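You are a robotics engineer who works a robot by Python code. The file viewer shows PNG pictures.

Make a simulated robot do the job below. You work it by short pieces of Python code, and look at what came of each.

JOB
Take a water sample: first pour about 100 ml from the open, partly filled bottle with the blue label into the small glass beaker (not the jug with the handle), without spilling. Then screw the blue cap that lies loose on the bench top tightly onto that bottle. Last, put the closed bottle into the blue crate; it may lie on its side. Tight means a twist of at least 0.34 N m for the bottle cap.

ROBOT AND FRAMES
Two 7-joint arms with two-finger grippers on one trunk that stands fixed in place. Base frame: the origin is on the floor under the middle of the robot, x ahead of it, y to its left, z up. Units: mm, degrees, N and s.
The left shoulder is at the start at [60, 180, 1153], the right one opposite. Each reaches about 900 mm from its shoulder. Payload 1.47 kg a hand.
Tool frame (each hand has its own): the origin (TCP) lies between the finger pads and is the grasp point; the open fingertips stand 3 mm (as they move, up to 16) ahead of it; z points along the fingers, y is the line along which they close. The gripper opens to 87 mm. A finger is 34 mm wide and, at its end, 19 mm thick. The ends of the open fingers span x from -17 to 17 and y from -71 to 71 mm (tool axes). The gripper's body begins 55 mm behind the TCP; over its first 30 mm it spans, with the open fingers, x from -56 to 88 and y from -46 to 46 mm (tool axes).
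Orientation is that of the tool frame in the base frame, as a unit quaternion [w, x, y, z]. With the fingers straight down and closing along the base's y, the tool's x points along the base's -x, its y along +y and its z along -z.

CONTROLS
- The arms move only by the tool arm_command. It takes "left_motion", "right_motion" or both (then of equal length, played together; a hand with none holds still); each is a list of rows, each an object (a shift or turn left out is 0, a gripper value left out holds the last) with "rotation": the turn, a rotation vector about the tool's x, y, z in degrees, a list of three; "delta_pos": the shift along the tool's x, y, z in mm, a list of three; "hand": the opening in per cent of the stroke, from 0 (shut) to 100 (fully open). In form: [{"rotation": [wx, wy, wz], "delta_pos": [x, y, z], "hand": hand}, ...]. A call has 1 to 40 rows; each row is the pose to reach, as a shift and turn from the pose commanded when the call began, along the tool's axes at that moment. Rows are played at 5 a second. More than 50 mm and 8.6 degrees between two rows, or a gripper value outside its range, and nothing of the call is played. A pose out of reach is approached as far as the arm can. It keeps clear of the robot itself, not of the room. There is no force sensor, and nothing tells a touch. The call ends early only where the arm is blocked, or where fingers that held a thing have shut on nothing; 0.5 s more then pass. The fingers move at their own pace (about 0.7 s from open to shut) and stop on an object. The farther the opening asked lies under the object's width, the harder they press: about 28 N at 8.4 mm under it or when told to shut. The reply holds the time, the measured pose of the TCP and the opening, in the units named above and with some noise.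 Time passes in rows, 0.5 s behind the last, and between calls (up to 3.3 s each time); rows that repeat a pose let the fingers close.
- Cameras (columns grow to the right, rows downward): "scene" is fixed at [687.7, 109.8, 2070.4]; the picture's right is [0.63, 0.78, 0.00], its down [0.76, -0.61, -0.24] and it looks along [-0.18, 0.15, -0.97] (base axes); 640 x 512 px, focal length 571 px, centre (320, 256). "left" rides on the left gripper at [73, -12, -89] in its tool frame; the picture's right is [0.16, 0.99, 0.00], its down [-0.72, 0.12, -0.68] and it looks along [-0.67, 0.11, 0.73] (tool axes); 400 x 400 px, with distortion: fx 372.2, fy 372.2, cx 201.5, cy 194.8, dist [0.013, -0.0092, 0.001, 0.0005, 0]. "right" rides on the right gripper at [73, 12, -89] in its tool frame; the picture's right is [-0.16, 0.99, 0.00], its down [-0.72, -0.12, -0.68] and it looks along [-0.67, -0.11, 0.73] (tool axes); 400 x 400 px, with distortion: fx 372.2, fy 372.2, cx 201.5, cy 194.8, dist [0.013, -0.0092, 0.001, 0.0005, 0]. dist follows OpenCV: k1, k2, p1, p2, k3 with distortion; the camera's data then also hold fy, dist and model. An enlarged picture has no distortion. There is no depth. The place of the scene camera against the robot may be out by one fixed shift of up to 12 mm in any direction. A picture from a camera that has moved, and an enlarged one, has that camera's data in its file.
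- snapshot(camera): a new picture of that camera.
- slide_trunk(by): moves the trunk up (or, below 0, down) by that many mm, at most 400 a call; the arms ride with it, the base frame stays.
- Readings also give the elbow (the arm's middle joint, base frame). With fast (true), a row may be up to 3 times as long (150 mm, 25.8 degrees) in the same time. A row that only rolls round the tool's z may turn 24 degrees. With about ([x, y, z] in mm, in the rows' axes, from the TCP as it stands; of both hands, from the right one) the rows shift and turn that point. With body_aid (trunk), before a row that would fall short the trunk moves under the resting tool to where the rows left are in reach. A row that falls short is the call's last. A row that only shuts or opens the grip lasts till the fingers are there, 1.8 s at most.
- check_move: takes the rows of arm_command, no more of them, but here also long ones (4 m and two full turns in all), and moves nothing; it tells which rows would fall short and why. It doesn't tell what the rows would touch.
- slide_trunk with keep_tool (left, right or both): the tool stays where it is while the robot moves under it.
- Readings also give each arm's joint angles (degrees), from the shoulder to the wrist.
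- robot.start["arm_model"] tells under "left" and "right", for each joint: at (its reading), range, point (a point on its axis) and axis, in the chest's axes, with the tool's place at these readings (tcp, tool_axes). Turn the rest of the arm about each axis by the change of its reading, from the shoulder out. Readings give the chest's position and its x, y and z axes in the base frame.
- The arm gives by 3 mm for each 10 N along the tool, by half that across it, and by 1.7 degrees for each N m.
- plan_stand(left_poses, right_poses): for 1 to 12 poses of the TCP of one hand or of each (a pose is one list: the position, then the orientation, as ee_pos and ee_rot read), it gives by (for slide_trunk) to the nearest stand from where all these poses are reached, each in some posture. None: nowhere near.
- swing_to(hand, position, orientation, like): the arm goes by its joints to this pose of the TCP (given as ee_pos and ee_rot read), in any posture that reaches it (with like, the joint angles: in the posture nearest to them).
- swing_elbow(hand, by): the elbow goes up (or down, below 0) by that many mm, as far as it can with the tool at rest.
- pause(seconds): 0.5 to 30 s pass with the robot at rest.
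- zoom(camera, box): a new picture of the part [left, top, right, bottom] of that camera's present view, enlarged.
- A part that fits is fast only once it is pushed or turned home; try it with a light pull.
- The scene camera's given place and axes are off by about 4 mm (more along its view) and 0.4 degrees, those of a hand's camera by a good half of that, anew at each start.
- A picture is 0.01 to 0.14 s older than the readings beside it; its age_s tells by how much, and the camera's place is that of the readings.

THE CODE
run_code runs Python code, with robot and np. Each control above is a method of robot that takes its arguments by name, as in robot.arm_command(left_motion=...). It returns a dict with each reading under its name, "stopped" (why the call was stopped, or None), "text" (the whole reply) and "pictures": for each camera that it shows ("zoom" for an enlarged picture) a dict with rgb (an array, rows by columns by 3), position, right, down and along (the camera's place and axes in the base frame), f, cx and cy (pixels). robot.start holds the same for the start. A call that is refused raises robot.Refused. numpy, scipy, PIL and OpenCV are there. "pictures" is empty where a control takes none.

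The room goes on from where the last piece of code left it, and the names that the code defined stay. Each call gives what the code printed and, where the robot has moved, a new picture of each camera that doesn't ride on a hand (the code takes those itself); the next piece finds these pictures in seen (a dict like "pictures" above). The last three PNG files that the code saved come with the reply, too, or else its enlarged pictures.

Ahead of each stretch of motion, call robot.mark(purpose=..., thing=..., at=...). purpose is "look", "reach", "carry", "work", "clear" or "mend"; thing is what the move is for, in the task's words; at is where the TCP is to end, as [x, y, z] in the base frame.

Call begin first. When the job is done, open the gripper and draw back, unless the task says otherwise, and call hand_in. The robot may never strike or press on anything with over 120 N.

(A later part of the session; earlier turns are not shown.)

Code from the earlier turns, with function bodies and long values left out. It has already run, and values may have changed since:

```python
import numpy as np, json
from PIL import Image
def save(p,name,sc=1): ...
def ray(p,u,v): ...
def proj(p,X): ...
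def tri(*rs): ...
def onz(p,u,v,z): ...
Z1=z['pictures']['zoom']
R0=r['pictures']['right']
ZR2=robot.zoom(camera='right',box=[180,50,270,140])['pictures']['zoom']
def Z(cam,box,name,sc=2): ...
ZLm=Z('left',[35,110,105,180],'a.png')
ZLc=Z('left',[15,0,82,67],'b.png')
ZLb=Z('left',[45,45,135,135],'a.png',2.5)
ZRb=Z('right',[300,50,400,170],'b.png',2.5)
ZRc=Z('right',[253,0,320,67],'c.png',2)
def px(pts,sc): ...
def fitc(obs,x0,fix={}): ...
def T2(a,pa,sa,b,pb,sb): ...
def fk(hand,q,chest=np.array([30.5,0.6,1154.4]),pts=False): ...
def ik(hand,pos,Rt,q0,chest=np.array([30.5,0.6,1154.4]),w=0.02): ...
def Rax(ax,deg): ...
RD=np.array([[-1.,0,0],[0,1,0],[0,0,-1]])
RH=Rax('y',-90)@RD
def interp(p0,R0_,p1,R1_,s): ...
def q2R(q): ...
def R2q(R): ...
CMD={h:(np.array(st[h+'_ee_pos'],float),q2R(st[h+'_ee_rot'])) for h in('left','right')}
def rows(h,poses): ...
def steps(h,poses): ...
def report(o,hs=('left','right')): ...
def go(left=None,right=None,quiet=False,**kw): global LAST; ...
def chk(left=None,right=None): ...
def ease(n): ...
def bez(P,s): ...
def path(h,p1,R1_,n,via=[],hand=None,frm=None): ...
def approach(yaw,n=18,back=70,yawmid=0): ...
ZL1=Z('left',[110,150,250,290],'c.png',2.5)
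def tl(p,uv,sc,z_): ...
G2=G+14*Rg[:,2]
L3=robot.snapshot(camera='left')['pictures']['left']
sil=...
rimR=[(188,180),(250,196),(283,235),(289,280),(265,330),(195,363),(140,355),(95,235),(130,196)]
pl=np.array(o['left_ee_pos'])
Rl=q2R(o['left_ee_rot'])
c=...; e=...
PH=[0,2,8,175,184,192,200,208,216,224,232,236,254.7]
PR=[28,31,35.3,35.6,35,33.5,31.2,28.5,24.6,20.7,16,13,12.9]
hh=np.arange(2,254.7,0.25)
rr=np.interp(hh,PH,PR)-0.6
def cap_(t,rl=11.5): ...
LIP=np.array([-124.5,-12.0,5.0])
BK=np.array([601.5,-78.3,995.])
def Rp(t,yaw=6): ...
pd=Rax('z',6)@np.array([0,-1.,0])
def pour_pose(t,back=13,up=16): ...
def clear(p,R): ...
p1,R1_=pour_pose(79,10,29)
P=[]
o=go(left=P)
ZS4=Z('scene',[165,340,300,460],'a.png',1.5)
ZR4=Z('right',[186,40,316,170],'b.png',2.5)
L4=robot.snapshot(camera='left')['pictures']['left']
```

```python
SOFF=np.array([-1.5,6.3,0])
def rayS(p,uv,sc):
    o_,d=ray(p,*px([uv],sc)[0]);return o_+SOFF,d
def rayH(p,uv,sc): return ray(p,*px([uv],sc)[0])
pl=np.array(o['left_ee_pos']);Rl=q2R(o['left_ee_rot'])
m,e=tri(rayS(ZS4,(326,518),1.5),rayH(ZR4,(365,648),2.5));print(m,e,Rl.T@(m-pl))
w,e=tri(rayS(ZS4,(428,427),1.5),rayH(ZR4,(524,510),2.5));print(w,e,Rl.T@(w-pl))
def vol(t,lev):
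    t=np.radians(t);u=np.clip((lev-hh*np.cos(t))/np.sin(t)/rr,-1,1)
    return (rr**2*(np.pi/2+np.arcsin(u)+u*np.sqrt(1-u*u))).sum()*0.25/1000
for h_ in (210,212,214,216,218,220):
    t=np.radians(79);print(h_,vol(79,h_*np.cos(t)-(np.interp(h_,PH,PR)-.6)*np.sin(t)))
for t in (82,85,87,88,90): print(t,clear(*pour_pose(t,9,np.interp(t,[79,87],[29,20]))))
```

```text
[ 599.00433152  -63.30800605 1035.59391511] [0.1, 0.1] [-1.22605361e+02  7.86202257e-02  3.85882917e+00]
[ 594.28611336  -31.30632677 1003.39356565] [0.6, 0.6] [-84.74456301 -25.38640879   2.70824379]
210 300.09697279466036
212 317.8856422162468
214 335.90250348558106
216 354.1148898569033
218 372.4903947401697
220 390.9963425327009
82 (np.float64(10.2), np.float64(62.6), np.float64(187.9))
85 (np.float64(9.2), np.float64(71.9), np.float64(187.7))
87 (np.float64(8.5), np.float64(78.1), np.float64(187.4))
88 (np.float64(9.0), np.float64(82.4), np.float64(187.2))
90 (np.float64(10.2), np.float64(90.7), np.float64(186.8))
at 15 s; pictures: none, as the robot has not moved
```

```python
def PP(t): return pour_pose(t,np.interp(t,[79,85],[10,7]),np.interp(t,[79,87],[29,20.5]))
ts=[79.6,80.5,81.5,82.5,83.4,84.2,85,85.7,86.3,86.8,87.2,87.6,87.9,88.2]
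robot.mark(purpose='work',thing='pour about 100 ml into the small glass beaker',at=PP(89.6)[0].tolist())
o=go(left=[PP(t) for t in ts])
def tilt(o): return np.degrees(np.arccos(-q2R(o['left_ee_rot'])[2,0]))
print(tilt(o))
ZR5=Z('right',[186,40,316,170],'a.png',2.5)
ZB1=Z('right',[186,64,256,134],'b.png',2.5)
```

```text
t 18.4 stopped None chest [30.2, -0.5, 1152.5]
left [582.8, 52.5, 1023.9] perr [0.1 0.2 0.3] rerr [0.02 0.04 0.02] open 64.5 q [-34.7, 60.1, -19.6, 126.1, -150.4, 87.6, 88.9] elb [339.7, 63.0, 1357.8]
88.22320051152347
at 19 s; pictures: scene, a.png, b.png
```

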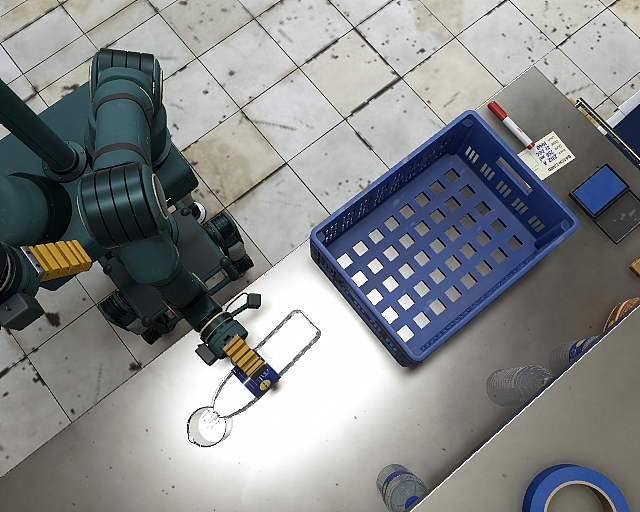

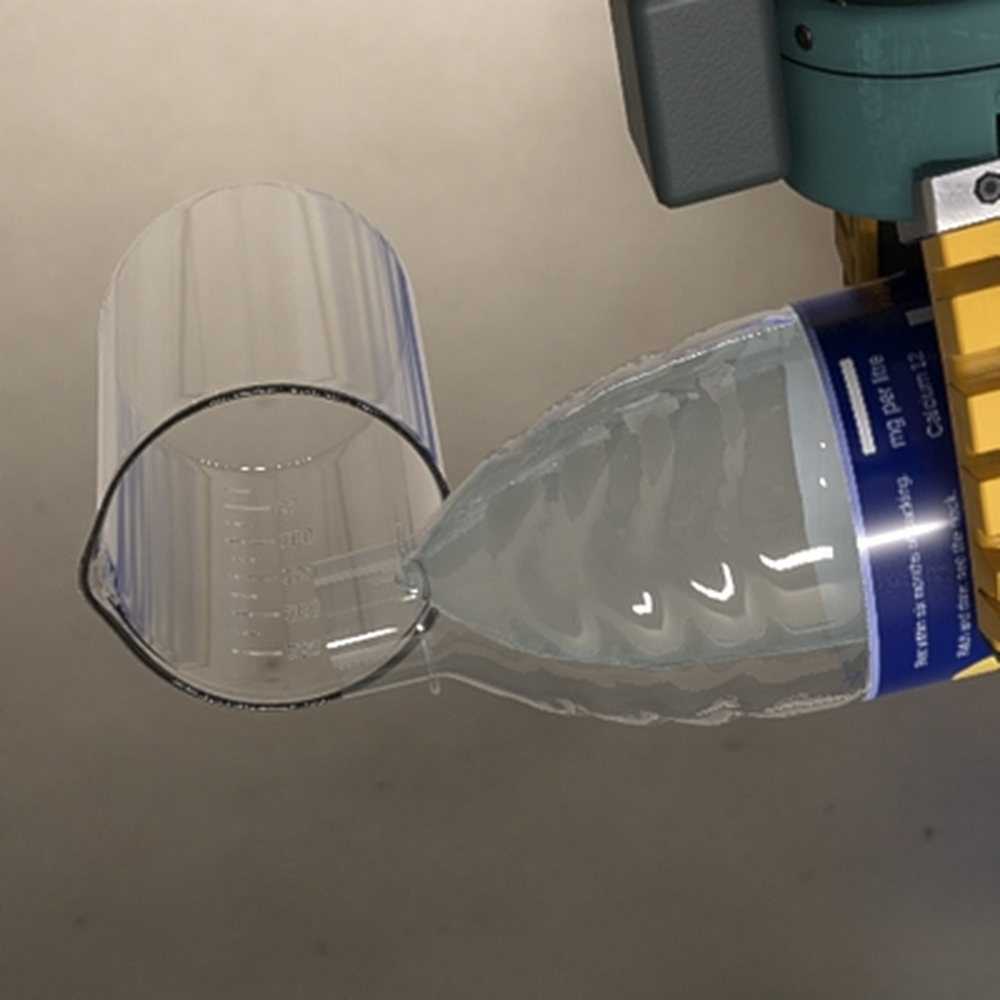

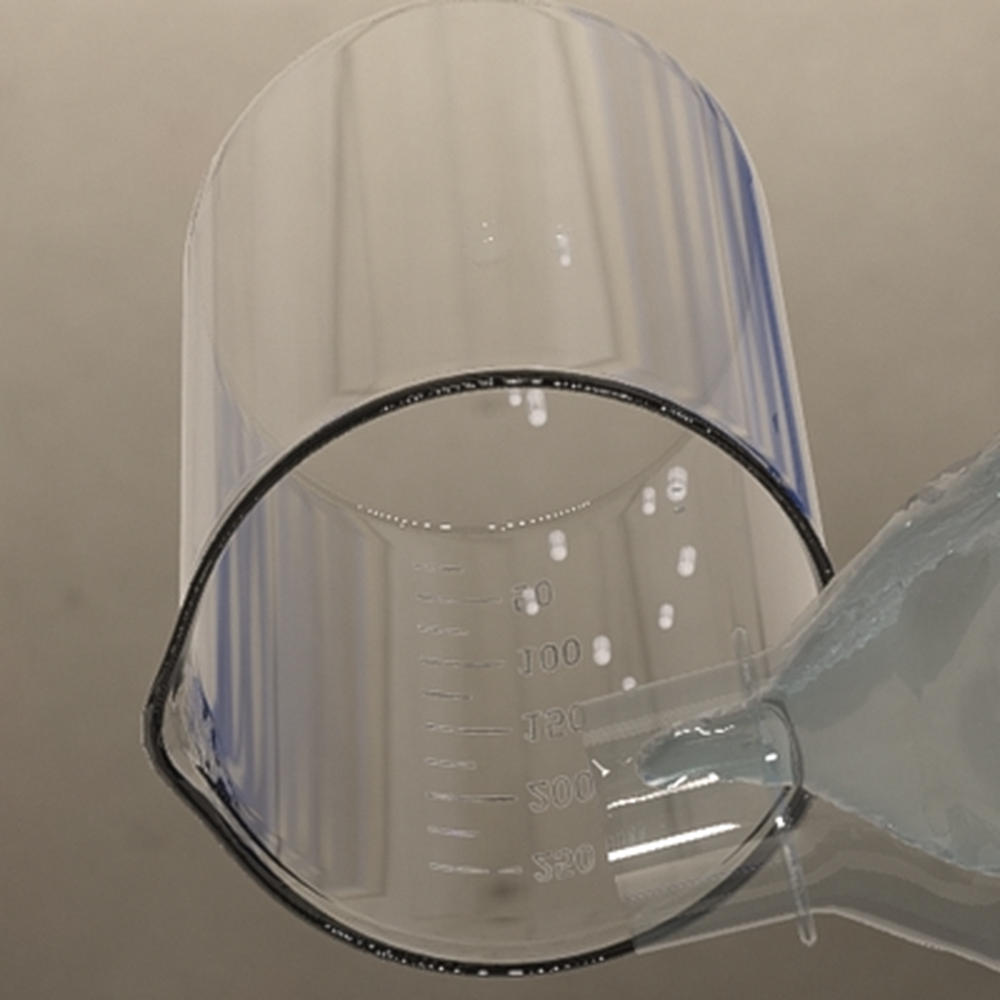

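```python
zz=robot.zoom(camera='right',box=[186,64,256,134]);print(zz['text']);save(zz['pictures']['zoom'],'a.png',2.5)
ZS5=Z('scene',[165,380,265,460],'b.png',1.5)
```

```text
5.72 times; it has an f, cx and cy of its own
at 23 s; pictures: a.png, b.png
```

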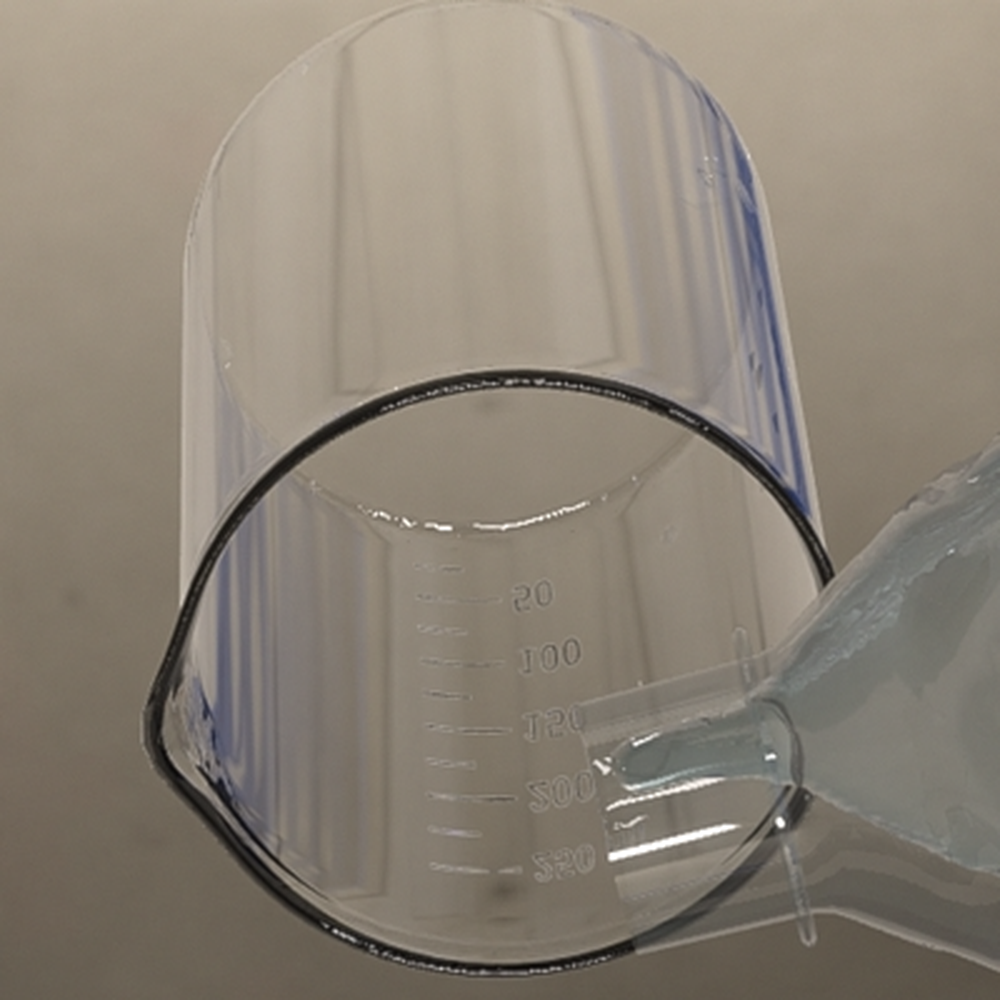

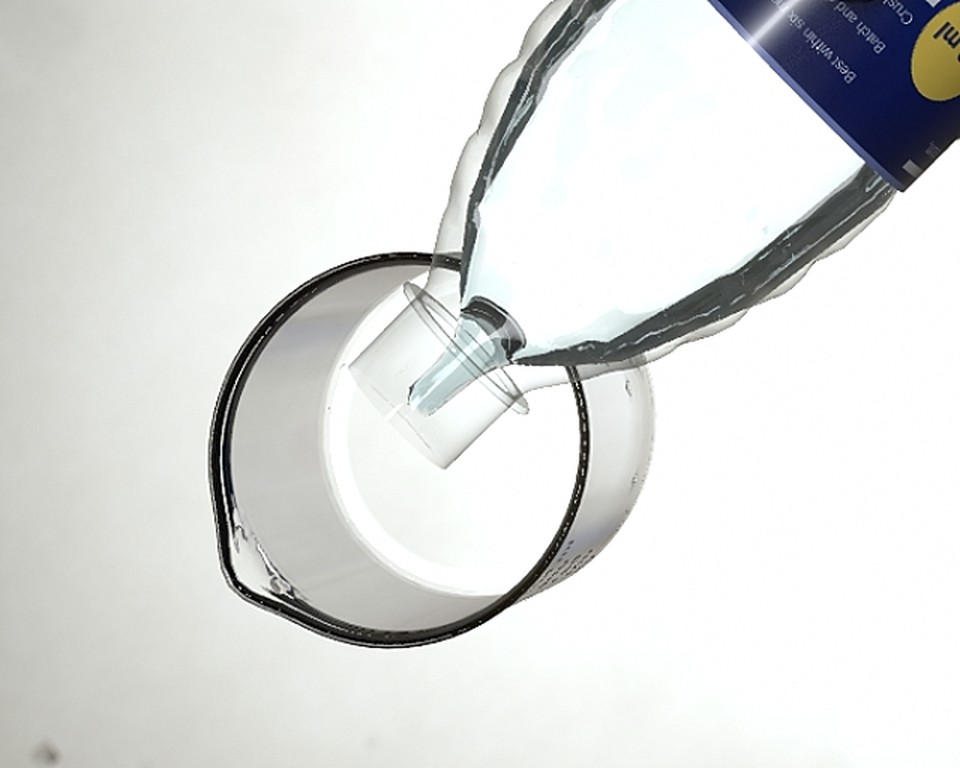

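```python
def PP(t): return pour_pose(t,np.interp(t,[79,85,88.2,89],[10,7,7,5.5]),np.interp(t,[79,87],[29,20.5]))
o=go(left=[PP(t) for t in (88.6,89.1,89.6,90.1,90.5)])
print(tilt(o))
def zb(name):
    zz=robot.zoom(camera='right',box=[186,64,256,134]);print(zz.get('t'),list(zz.keys())[:4]);save(zz['pictures']['zoom'],name,2.5);return zz['pictures']['zoom']
a=zb('a.png')
o=robot.pause(seconds=1.5);print(o['t'])
b=zb('b.png')
```

```text
t 24.9 stopped None chest [30.3, -0.5, 1152.5]
left [583.0, 50.4, 1028.5] perr [ 0.   0.  -0.1] rerr [0.12 0.15 0.13] open 64.5 q [-35.6, 59.4, -20.1, 126.2, -150.0, 86.6, 86.4] elb [335.8, 61.2, 1361.3]
90.63858316025868
None ['stopped', 'text', '5.72 times; it has an f, cx and cy of its own', 'pictures']
27.1
None ['stopped', 'text', '5.72 times; it has an f, cx and cy of its own', 'pictures']
at 27 s; pictures: scene, a.png, b.png
```

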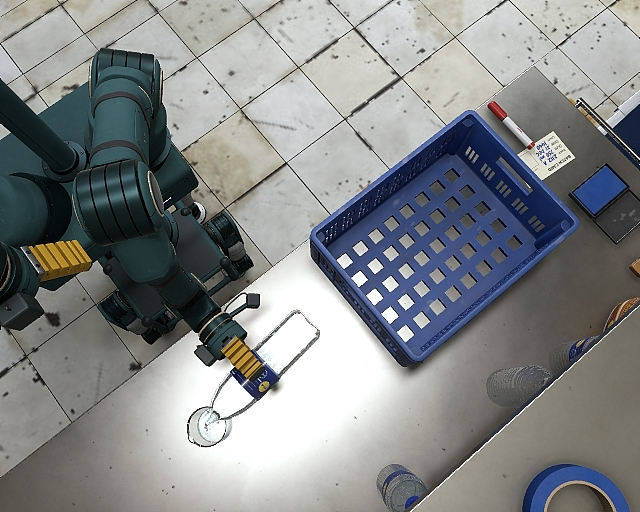

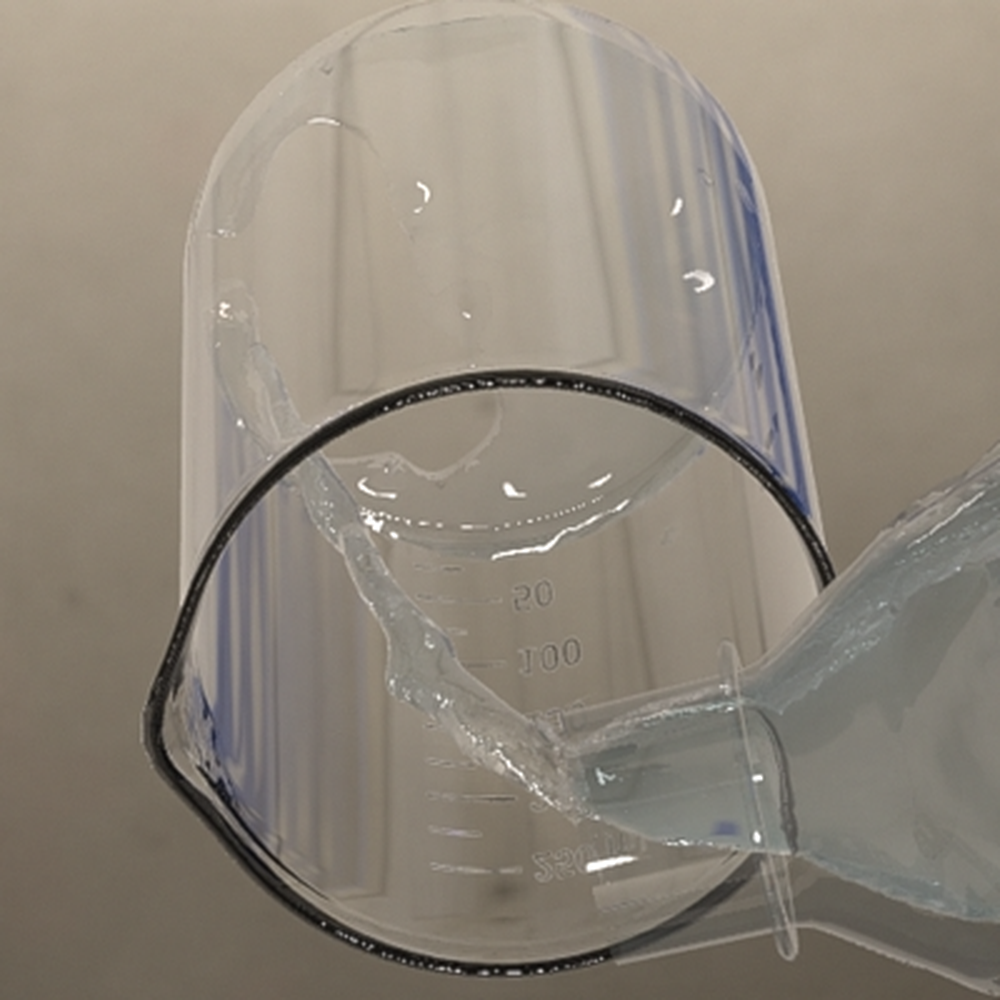

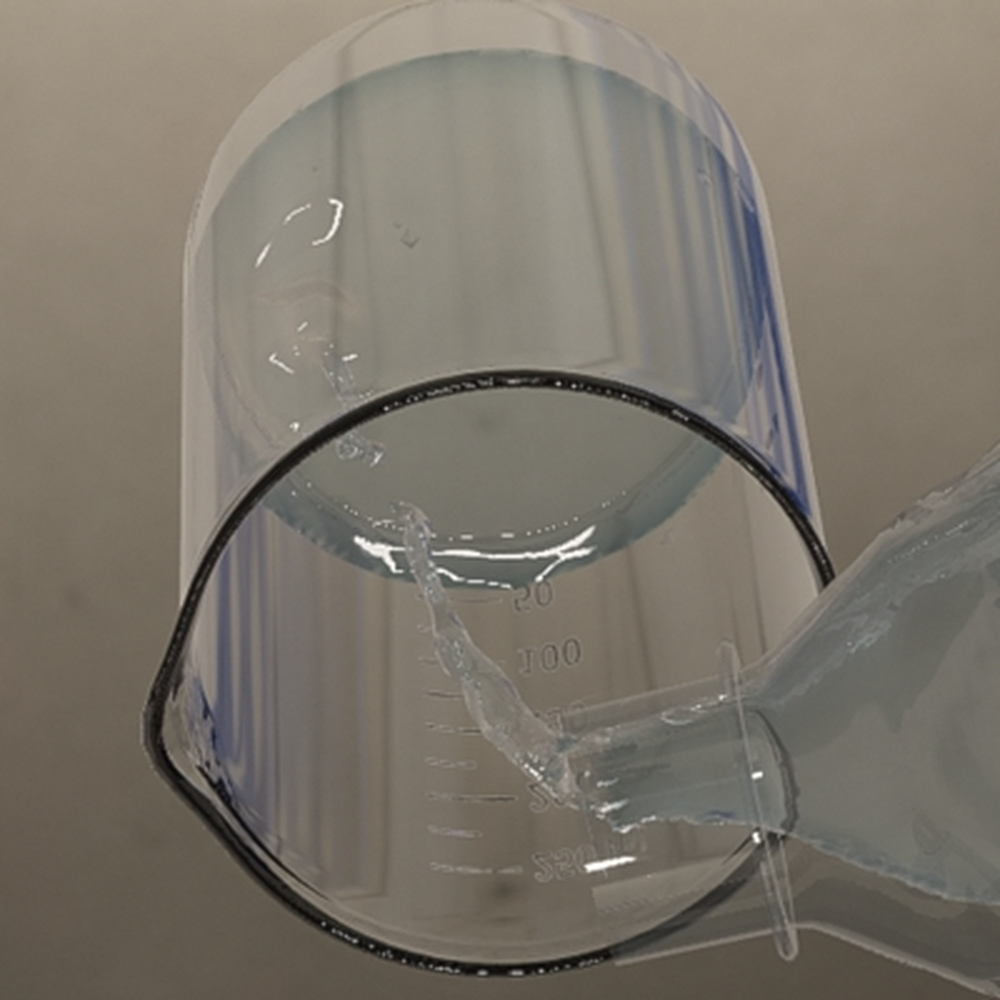

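```python
def level(p):
    im=p['rgb'].astype(float);g=((im[:,:,1]-im[:,:,0])/(im[:,:,1]+im[:,:,0]))[:,186:203].mean(1)
    g=np.convolve(g,np.ones(3)/3,'same')
    bg=np.median(g[330:370]);wt=np.median(g[170:205]);th=(bg+wt)/2
    i=205
    while i<330 and (g[i:i+4]>th).any(): i+=1
    v=(i+0.0)*2.5
    return float(np.interp(v,[536,568,601,665,731],[0,25,50,100,150])),round(wt-bg,3)
print('earlier',level(b))
cur=90.5;hist=[]
for k in range(25):
    p_=robot.zoom(camera='right',box=[186,64,256,134])['pictures']['zoom'];V,c_=level(p_)
    tnow=(o['t']+0.2) if k else 31.0
    hist.append((tnow,V));rate=(hist[-1][1]-hist[-2][1])/(hist[-1][0]-hist[-2][0]) if k else 5.
    print(round(tnow,1),cur,round(V,1),c_,round(rate,1))
    if V+max(rate,0)*1.1>=99 or c_<0.012: break
    if V<85 and cur<91.1 or (rate<2 and cur<92):
        cur+=0.35;o=go(left=[PP(cur)],quiet=True)
    else: o=robot.pause(seconds=0.5)
o=go(left=[PP(t) for t in (cur-1.2,cur-3,cur-5,cur-6.5,cur-7.5)])
ZB2=zb('a.png');print(level(ZB2))
```

```text
earlier (43.56060606060606, np.float64(0.026))
31.0 90.5 80.5 0.018 5.0
31.6 90.85 70.7 0.024 -16.3
32.5 91.19999999999999 74.6 0.026 4.3
33.2 91.19999999999999 84.4 0.024 14.0
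t 34.7 stopped None chest [30.2, -0.5, 1152.5]
left [583.5, 53.2, 1017.3] perr [0.8 0.  0. ] rerr [ 0.11 -0.12  0.09] open 64.5 q [-33.0, 60.8, -18.2, 125.6, -151.0, 88.9, 92.6] elb [347.5, 67.7, 1352.9]
None ['stopped', 'text', '5.72 times; it has an f, cx and cy of its own', 'pictures']
(80.46875, np.float64(0.028))
at 35 s; pictures: scene, a.png
```

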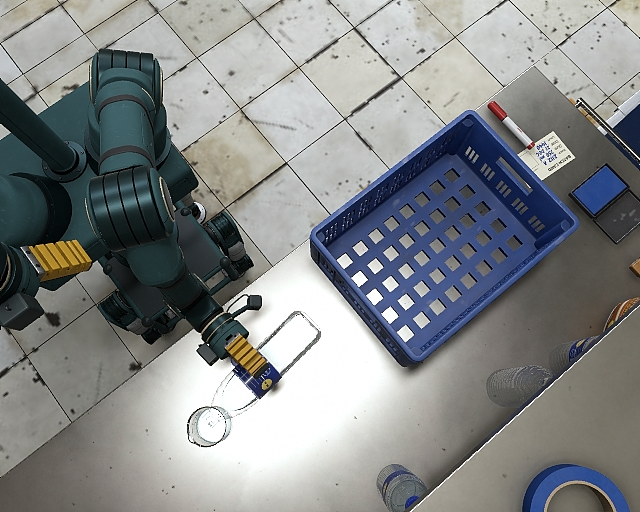

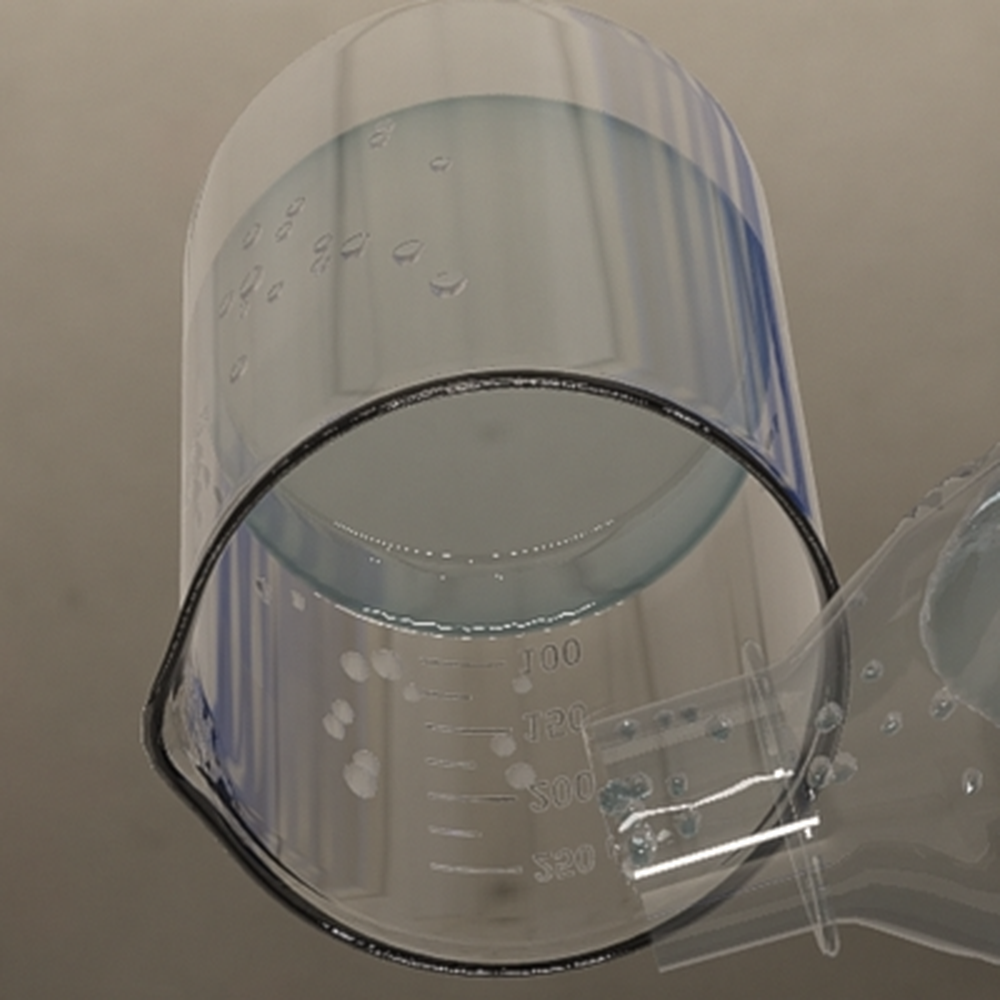

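```python
def edge2(p):
    im=p['rgb'].astype(float);g=((im[:,:,1]-im[:,:,0])/(im[:,:,1]+im[:,:,0]))[:,188:212].mean(1)
    bg=np.median(g[4:13]);wt=np.median(g[60:80]);th=(bg+wt)/2+0.002
    i=10
    while i<70 and not (g[i:i+4]>th).all(): i+=1
    return (i-(g[i]-th)/(g[i]-g[i-1]))
ZB3=robot.zoom(camera='right',box=[186,64,256,134])['pictures']['zoom']
e1,e2=edge2(b),edge2(ZB3);V2=level(ZB3)[0];print(e1,edge2(ZB2),e2,V2)
def level2(p): return V2+(edge2(p)-e2)/0.5
assert 76<V2<86 and 35<e2<41
o=go(left=[PP(t) for t in (85.2,87,88.6,89.8,90.7,91.3,91.6)],quiet=True);t0=o['t'];print(tilt(o))
for k in range(14):
    p_=robot.zoom(camera='right',box=[186,64,256,134])['pictures']['zoom'];V=level2(p_)
    print(o['t'],round(V,1),round(level(p_)[0],1))
    if V>=96.5 or o['t']-t0>5.5: break
    o=robot.pause(seconds=0.5)
o=go(left=[PP(t) for t in (90.4,88.6,86.6,85,84)])
ZB4=zb('a.png');print(level(ZB4),level2(ZB4))
```

```text
18.494110109683042 36.66270376070879 36.598412260799435 80.46875
91.72335494724877
37.4 82.7 145.5
38.2 88.9 101.9
38.9 93.3 101.9
39.7 98.7 109.5
t 41.4 stopped None chest [30.2, -0.5, 1152.5]
left [580.9, 53.2, 1017.4] perr [-1.8  0.2 -0.2] rerr [-0.32  0.08  0.19] open 64.5 q [-32.9, 60.4, -17.9, 126.0, -150.9, 88.8, 92.3] elb [346.5, 71.6, 1354.6]
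None ['stopped', 'text', '5.72 times; it has an f, cx and cy of its own', 'pictures']
(111.36363636363636, np.float64(0.021)) 101.15347325470147
at 42 s; pictures: scene, a.png
```

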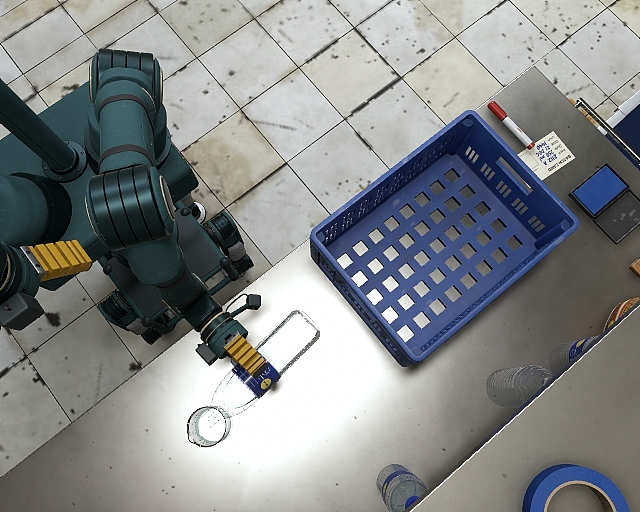

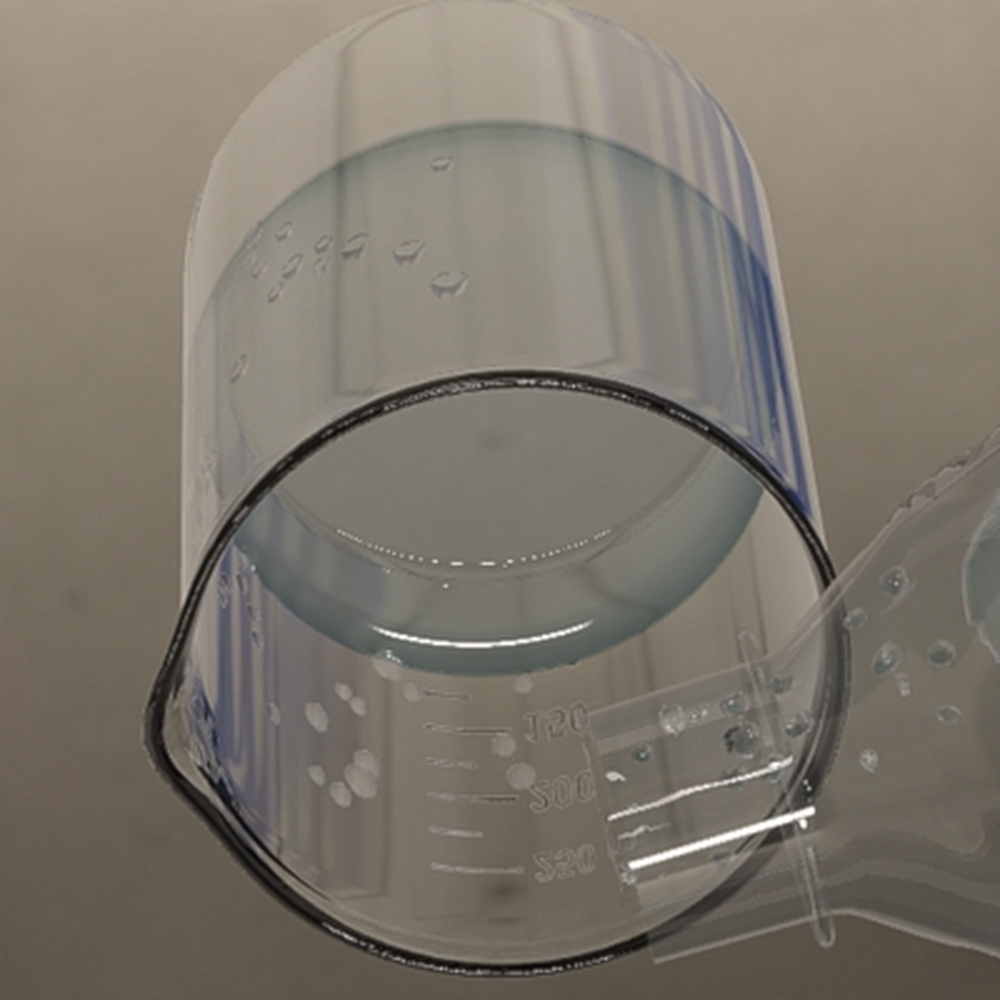

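```python
ZB5=zb('a.png');print(level(ZB5),level2(ZB5))
YAW=17
Rs=Rp(0,YAW);BS=np.array([585,180,1030.]);GS=BS-4.5*Rs[:,2]
p0=CMD['left'][0];P=[]
for s in ease(22):
    p=bez([p0,p0+[0,4,16],[583,100,1060],GS+[0,0,50],GS+[0,0,4]],s)
    a=np.clip(s/0.95,0,1)
    P.append((p,Rp(84*(1-a),6+(YAW-6)*a)))
P+=[(GS+[0,0,1.5],Rs),(GS+[0,0,-0.2],Rs)]
print([tuple(map(float,clear(*p))) for p in P],steps('left',P))
c_=chk(left=P)
assert 'every row' in c_['text'] and min(clear(*p)[0] for p in P)>7 and max(clear(*p)[2] for p in P)<250
robot.mark(purpose='carry',thing='open bottle upright onto the bench, to hold it for capping',at=GS.tolist())
o=go(left=P)
L5=robot.snapshot(camera='left')['pictures']['left'];save(L5,'b.png',2)
R5=robot.snapshot(camera='right')['pictures']['right'];save(R5,'c.png',2)
```

```text
None ['stopped', 'text', '5.72 times; it has an f, cx and cy of its own', 'pictures']
(111.36363636363636, np.float64(0.022)) 100.83054939957125
[(12.2, 67.0, 186.9), (16.7, 64.2, 187.8), (22.6, 60.8, 189.2), (30.0, 57.1, 191.2), (39.2, 53.3, 193.6), (49.8, 49.7, 196.6), (61.9, 46.3, 200.0), (75.2, 43.4, 203.9), (89.6, 40.4, 208.3), (104.8, 37.8, 212.7), (120.4, 35.5, 216.8), (135.7, 33.5, 220.7), (149.7, 31.4, 224.1), (161.8, 29.2, 226.4), (171.5, 26.8, 227.4), (178.5, 24.2, 226.9), (183.1, 21.3, 225.1), (185.4, 18.1, 222.1), (186.0, 14.8, 218.3), (186.0, 11.3, 215.6), (186.7, 7.2, 216.3), (186.8, 4.0, 216.4), (186.8, 1.5, 216.4), (186.8, -0.2, 216.4)] (np.float64(11.8), np.float64(5.5))
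every row is in reach
t 47.2 stopped None chest [30.3, -0.5, 1152.7]
left [580.4, 178.3, 1030.0] perr [-0.3 -0.4  0.2] rerr [-0.01  0.08  0.07] open 64.5 q [-4.2, 50.7, -2.3, 130.5, -161.0, 96.2, 162.8] elb [361.8, 232.0, 1348.3]
at 47 s; pictures: scene, a.png, b.png, c.png
```

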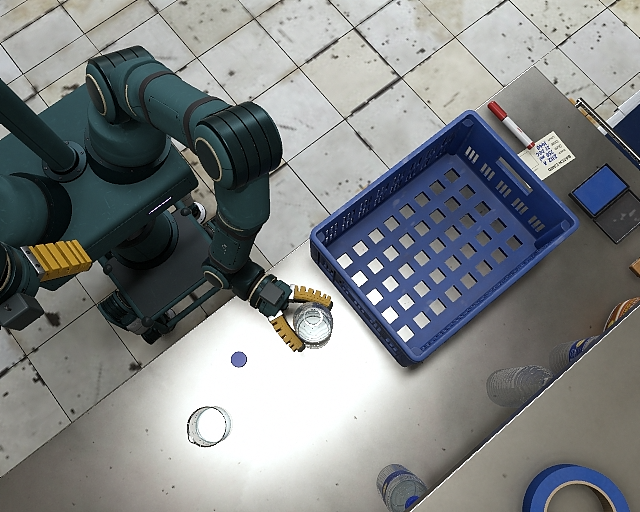

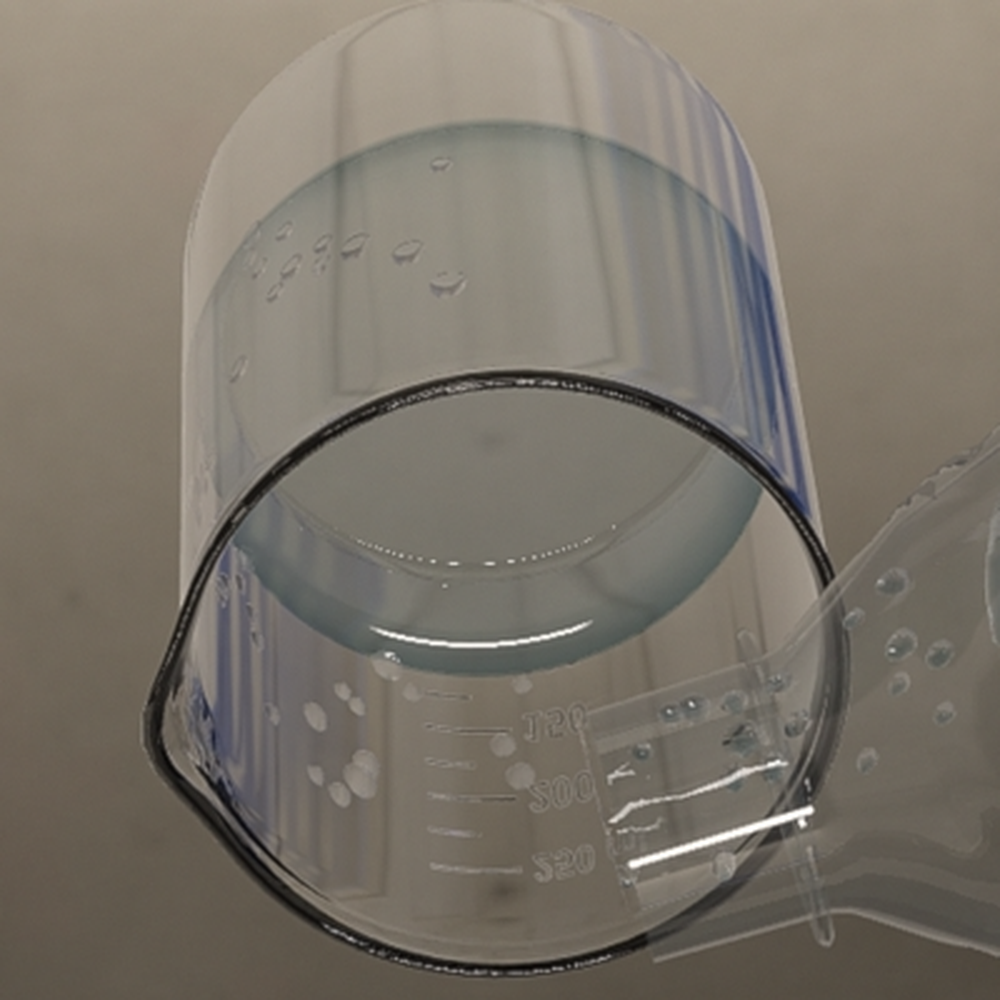

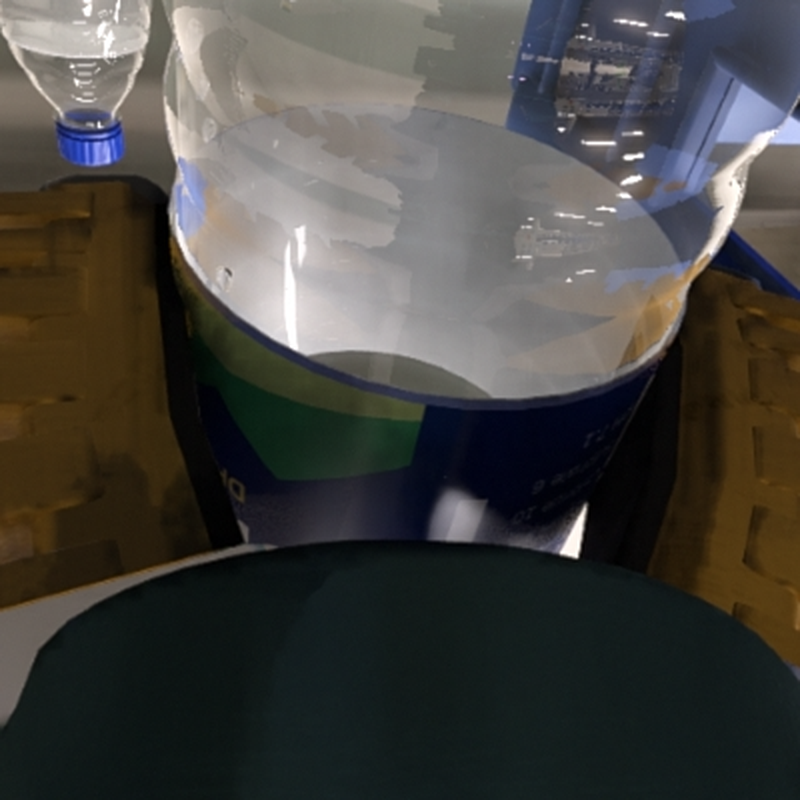

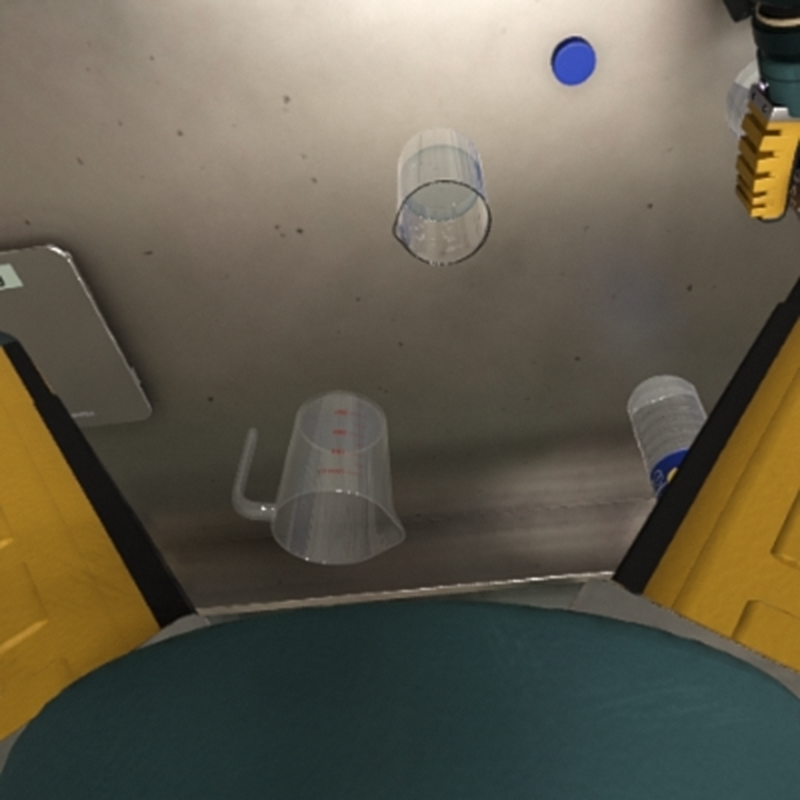

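```python
CAP=np.array([531.2,32.0,917.])
def Rr(a): return Rax('z',a)@RD
P=path('right',CAP+[0,0,45],Rr(30),18,via=[[470,-20,1300],[531,28,1130]])
P=[(p,R,h) for (p,R,_),h in zip(P,np.interp(np.arange(18),[0,10],[96,52]))]
print(steps('right',P))
extra=[(CAP,Rr(30)),(CAP+[0,0,80],Rr(40)),([535,40,1120],Rr(100)),([555,100,1210],Rr(160)),([585,180,1200],Rr(200)),([585,180,1160],Rr(200))]
extra+=[([585,180,1160],Rr(a)) for a in (205,210,215,220,225,230,235)]
chk(right=P+extra)
chk(right=P+extra[:6]+[([585,180,1160],Rr(a)) for a in (150,100,50,0,-50,-100,-110,-120,-130,-140)])
c_=chk(right=P+extra[:1]);assert 'every row' in c_['text']
robot.mark(purpose='reach',thing='blue cap',at=CAP.tolist())
o=go(right=P)
R6=robot.snapshot(camera='right')['pictures']['right'];save(R6,'a.png',2.5)
```

```text
(np.float64(37.1), np.float64(2.2))
right hand would fall short: row 24, 25, 26, 27, 28, 29 (row 24: the arm would meet the other arm; short by 41.0 mm and 2.0 degrees; another posture of the arm reaches the last pose; with body_aid the robot looks for a place from which the rows are in reach)
right hand would fall short: row 24, 25 (row 24: the arm would meet the other arm; short by 41.0 mm and 2.0 degrees; another posture of the arm reaches the last pose; with body_aid the robot looks for a place from which the rows are in reach)
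every row is in reach
t 51.2 stopped None chest [30.2, -0.5, 1152.7]
right [531.2, 31.3, 963.8] perr [ 0.  -0.7  1.8] rerr [ 0.08  0.14 -0.2 ] open 47.1 q [-21.3, 51.2, 2.3, 98.1, -30.3, 43.0, 17.5] elb [348.6, -142.4, 1379.3]
at 51 s; pictures: scene, a.png
```

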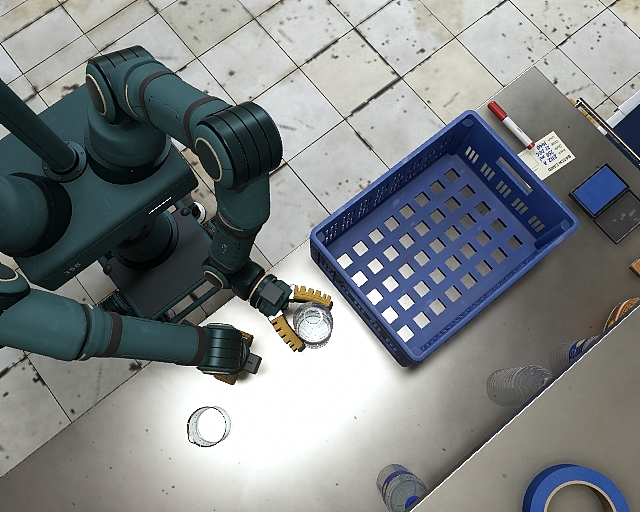

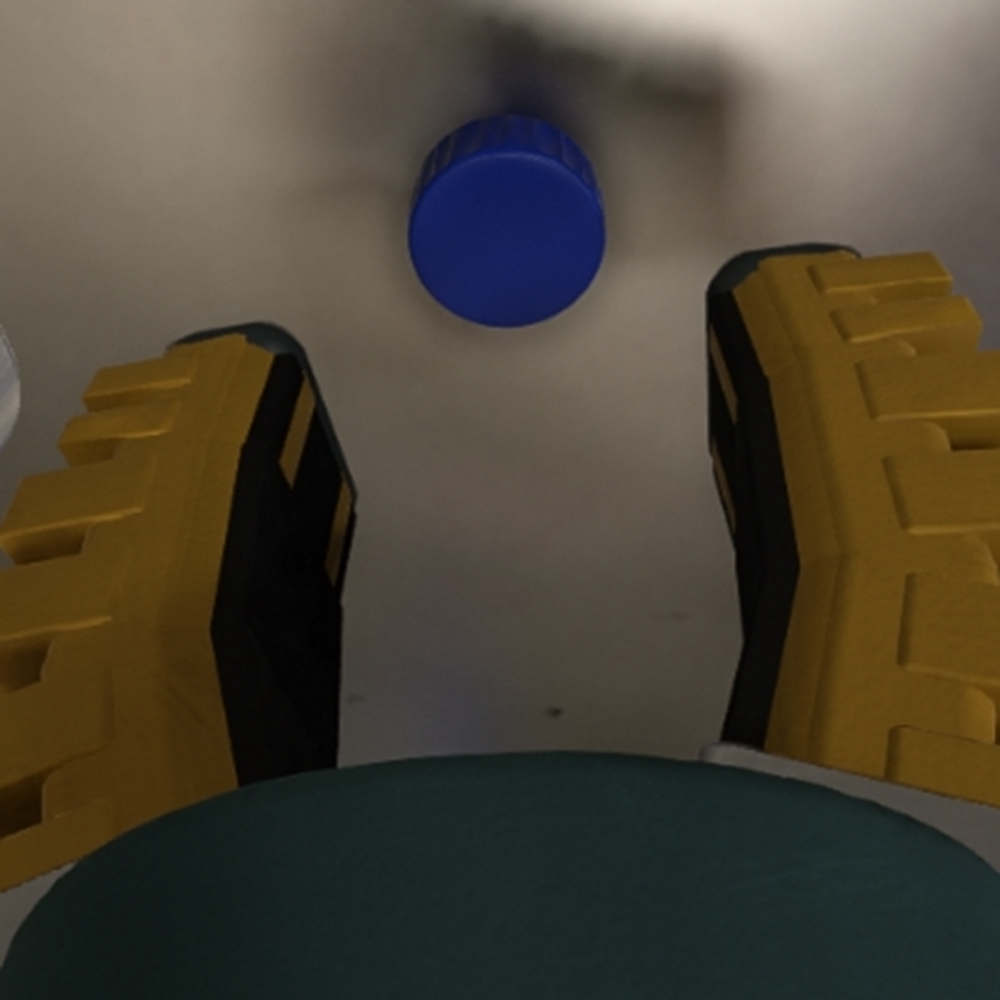

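```python
def gam(p,name,sc=2.5,g=0.55):
    im=Image.fromarray((255*(p['rgb']/255.)**g).astype('uint8'));im.resize((int(im.width*sc),int(im.height*sc)),Image.LANCZOS).save(name)
ZC=robot.zoom(camera='right',box=[148,34,258,144])['pictures']['zoom'];gam(ZC,'a.png')
ZF=robot.zoom(camera='right',box=[90,70,330,310])['pictures']['zoom'];gam(ZF,'b.png')
def bluemask(p,k=1.6):
    im=p['rgb'].astype(float);m=((im[:,:,2]>k*im[:,:,0]+3)&(im[:,:,2]>k*0.85*im[:,:,1]+3)).astype('uint8')
    return m
top=px([(408,232),(425,285),(465,318),(508,327),(560,313),(595,275),(606,230),(585,180),(510,151),(440,175)],2.5)
print('top',fitc([(R6,top)],[531,32,912,16],{'r':15.9}),fitc([(R6,top)],[531,32,912,16],{'z':912}))
print('all',fitc([(R6,top),(ZLc,px([(188,80),(205,160),(260,225),(350,253),(425,222),(445,150),(420,70),(370,18),(200,25)],2)),(ZRc,px([(283,400),(300,465),(385,511),(470,485),(525,420),(537,355),(505,280),(430,251),(350,280),(300,340)],2))],[531,32,912,16]))
print('spot',tri(rayH(R6,(555,712),2.5),rayH(ZRb,(305,440),2.5)),tri(rayH(R6,(555,712),2.5),rayH(ZRb,(305,440),2.5),rayH(ZLb,(180,572),2.5)))
print('spot',tri(rayH(R6,(555,712),2.5),rayS(Z1,(514,266),1)),onz(R0,325,103,900),onz(R6,222,285,900))
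```

```text
top (array([530.8,  31.2, 913.6,  15.9]), 0.21) (array([531.6,  31.5, 912. ,  16.1]), 0.21)
all (array([531.5,  31.9, 911.5,  16. ]), 0.37)
spot (array([664.10493777,  96.84149416, 904.57516468]), [0.3, 0.3]) (array([636.36392799,  75.32201032, 946.45060108]), [17.9, 9.9, 19.7])
spot (array([669.02466326,  99.16855659, 900.97440818]), [0.4, 0.4]) [667.27248599  98.7899894  900.        ] [671.04818376  99.85460977 900.        ]
at 51 s; pictures: a.png, b.png
```

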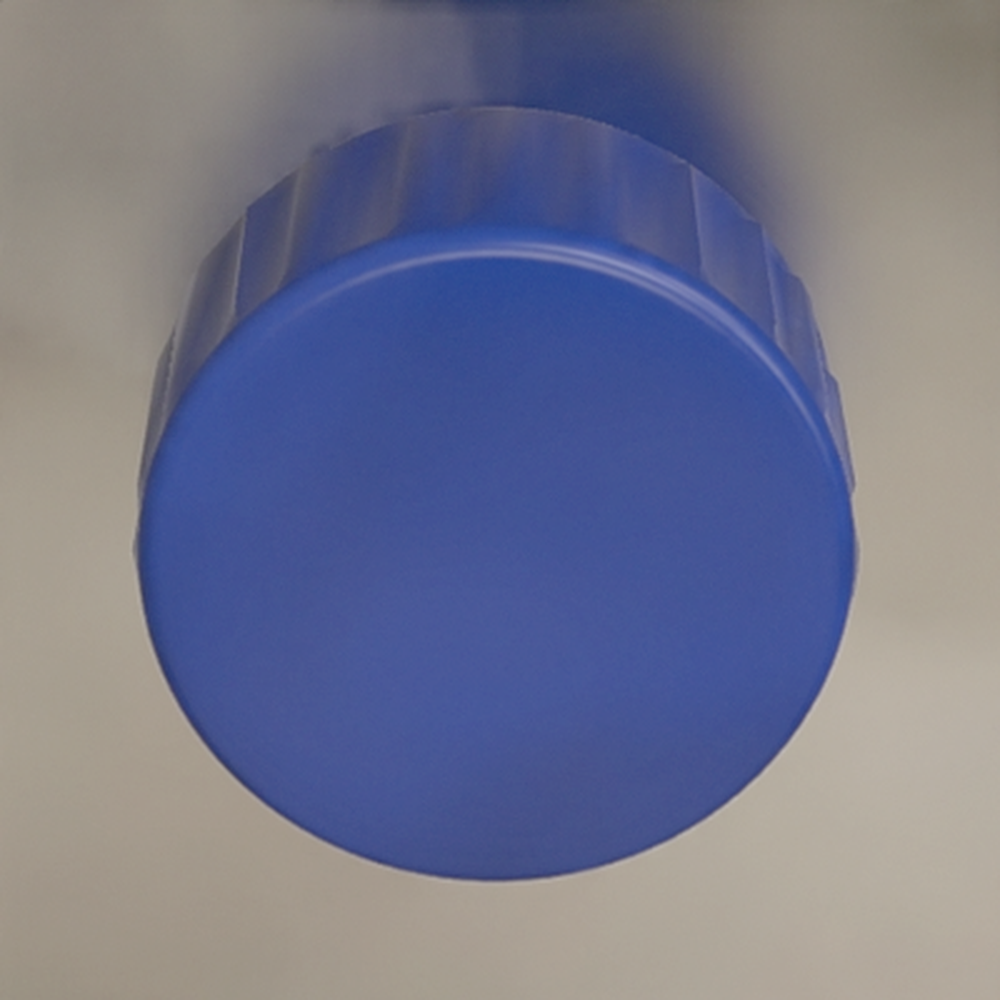

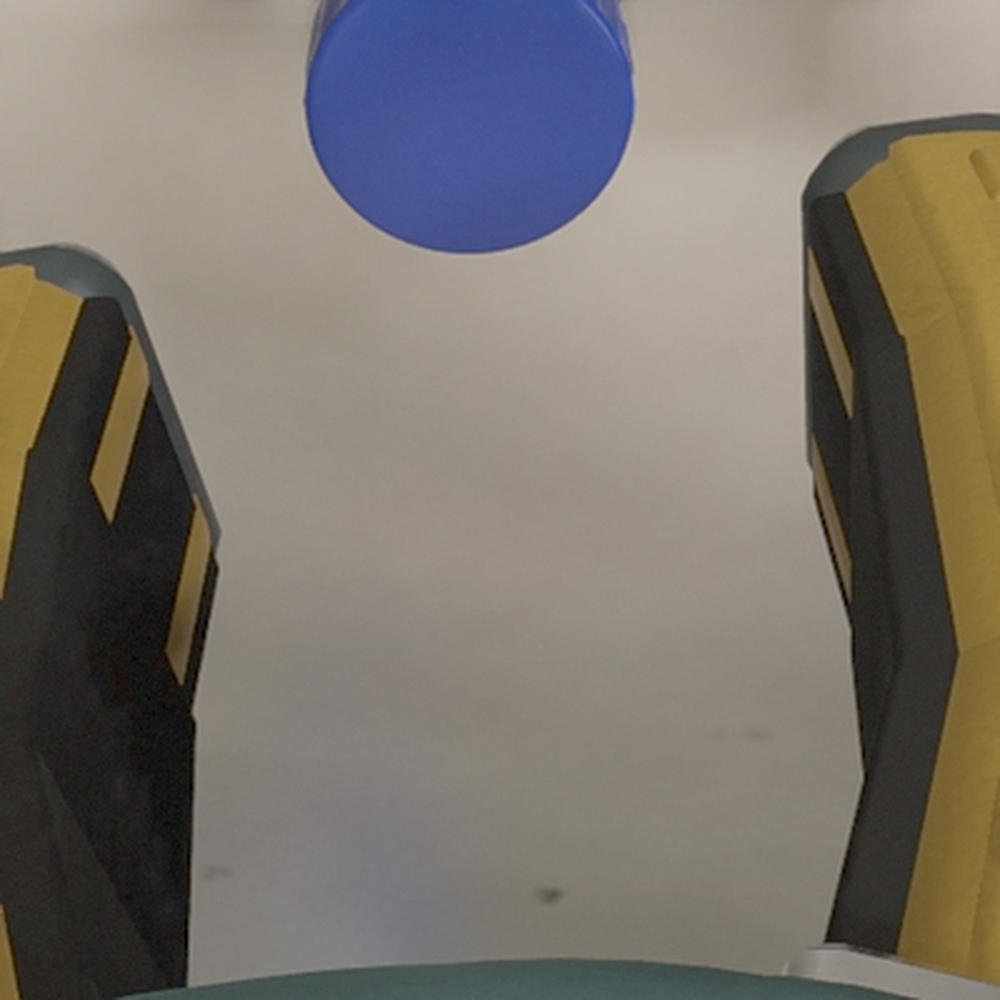

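```python
CAP=np.array([531.4,31.7,917.2])
o=go(right=path('right',CAP,Rr(30),6))
R7=robot.snapshot(camera='right')['pictures']['right'];gam(R7,'a.png')
print(R7['position'])
```

```text
t 52.9 stopped None chest [30.1, -0.5, 1152.7]
right [532.5, 34.1, 918.5] perr [1.1 2.4 1.3] rerr [ 0.   0.  -0.2] open 47.1 q [-21.0, 56.3, 0.6, 97.2, -31.6, 38.5, 18.5] elb [360.7, -131.3, 1354.2]
[ 463.     5.8 1006.9]
at 53 s; pictures: scene, a.png
```

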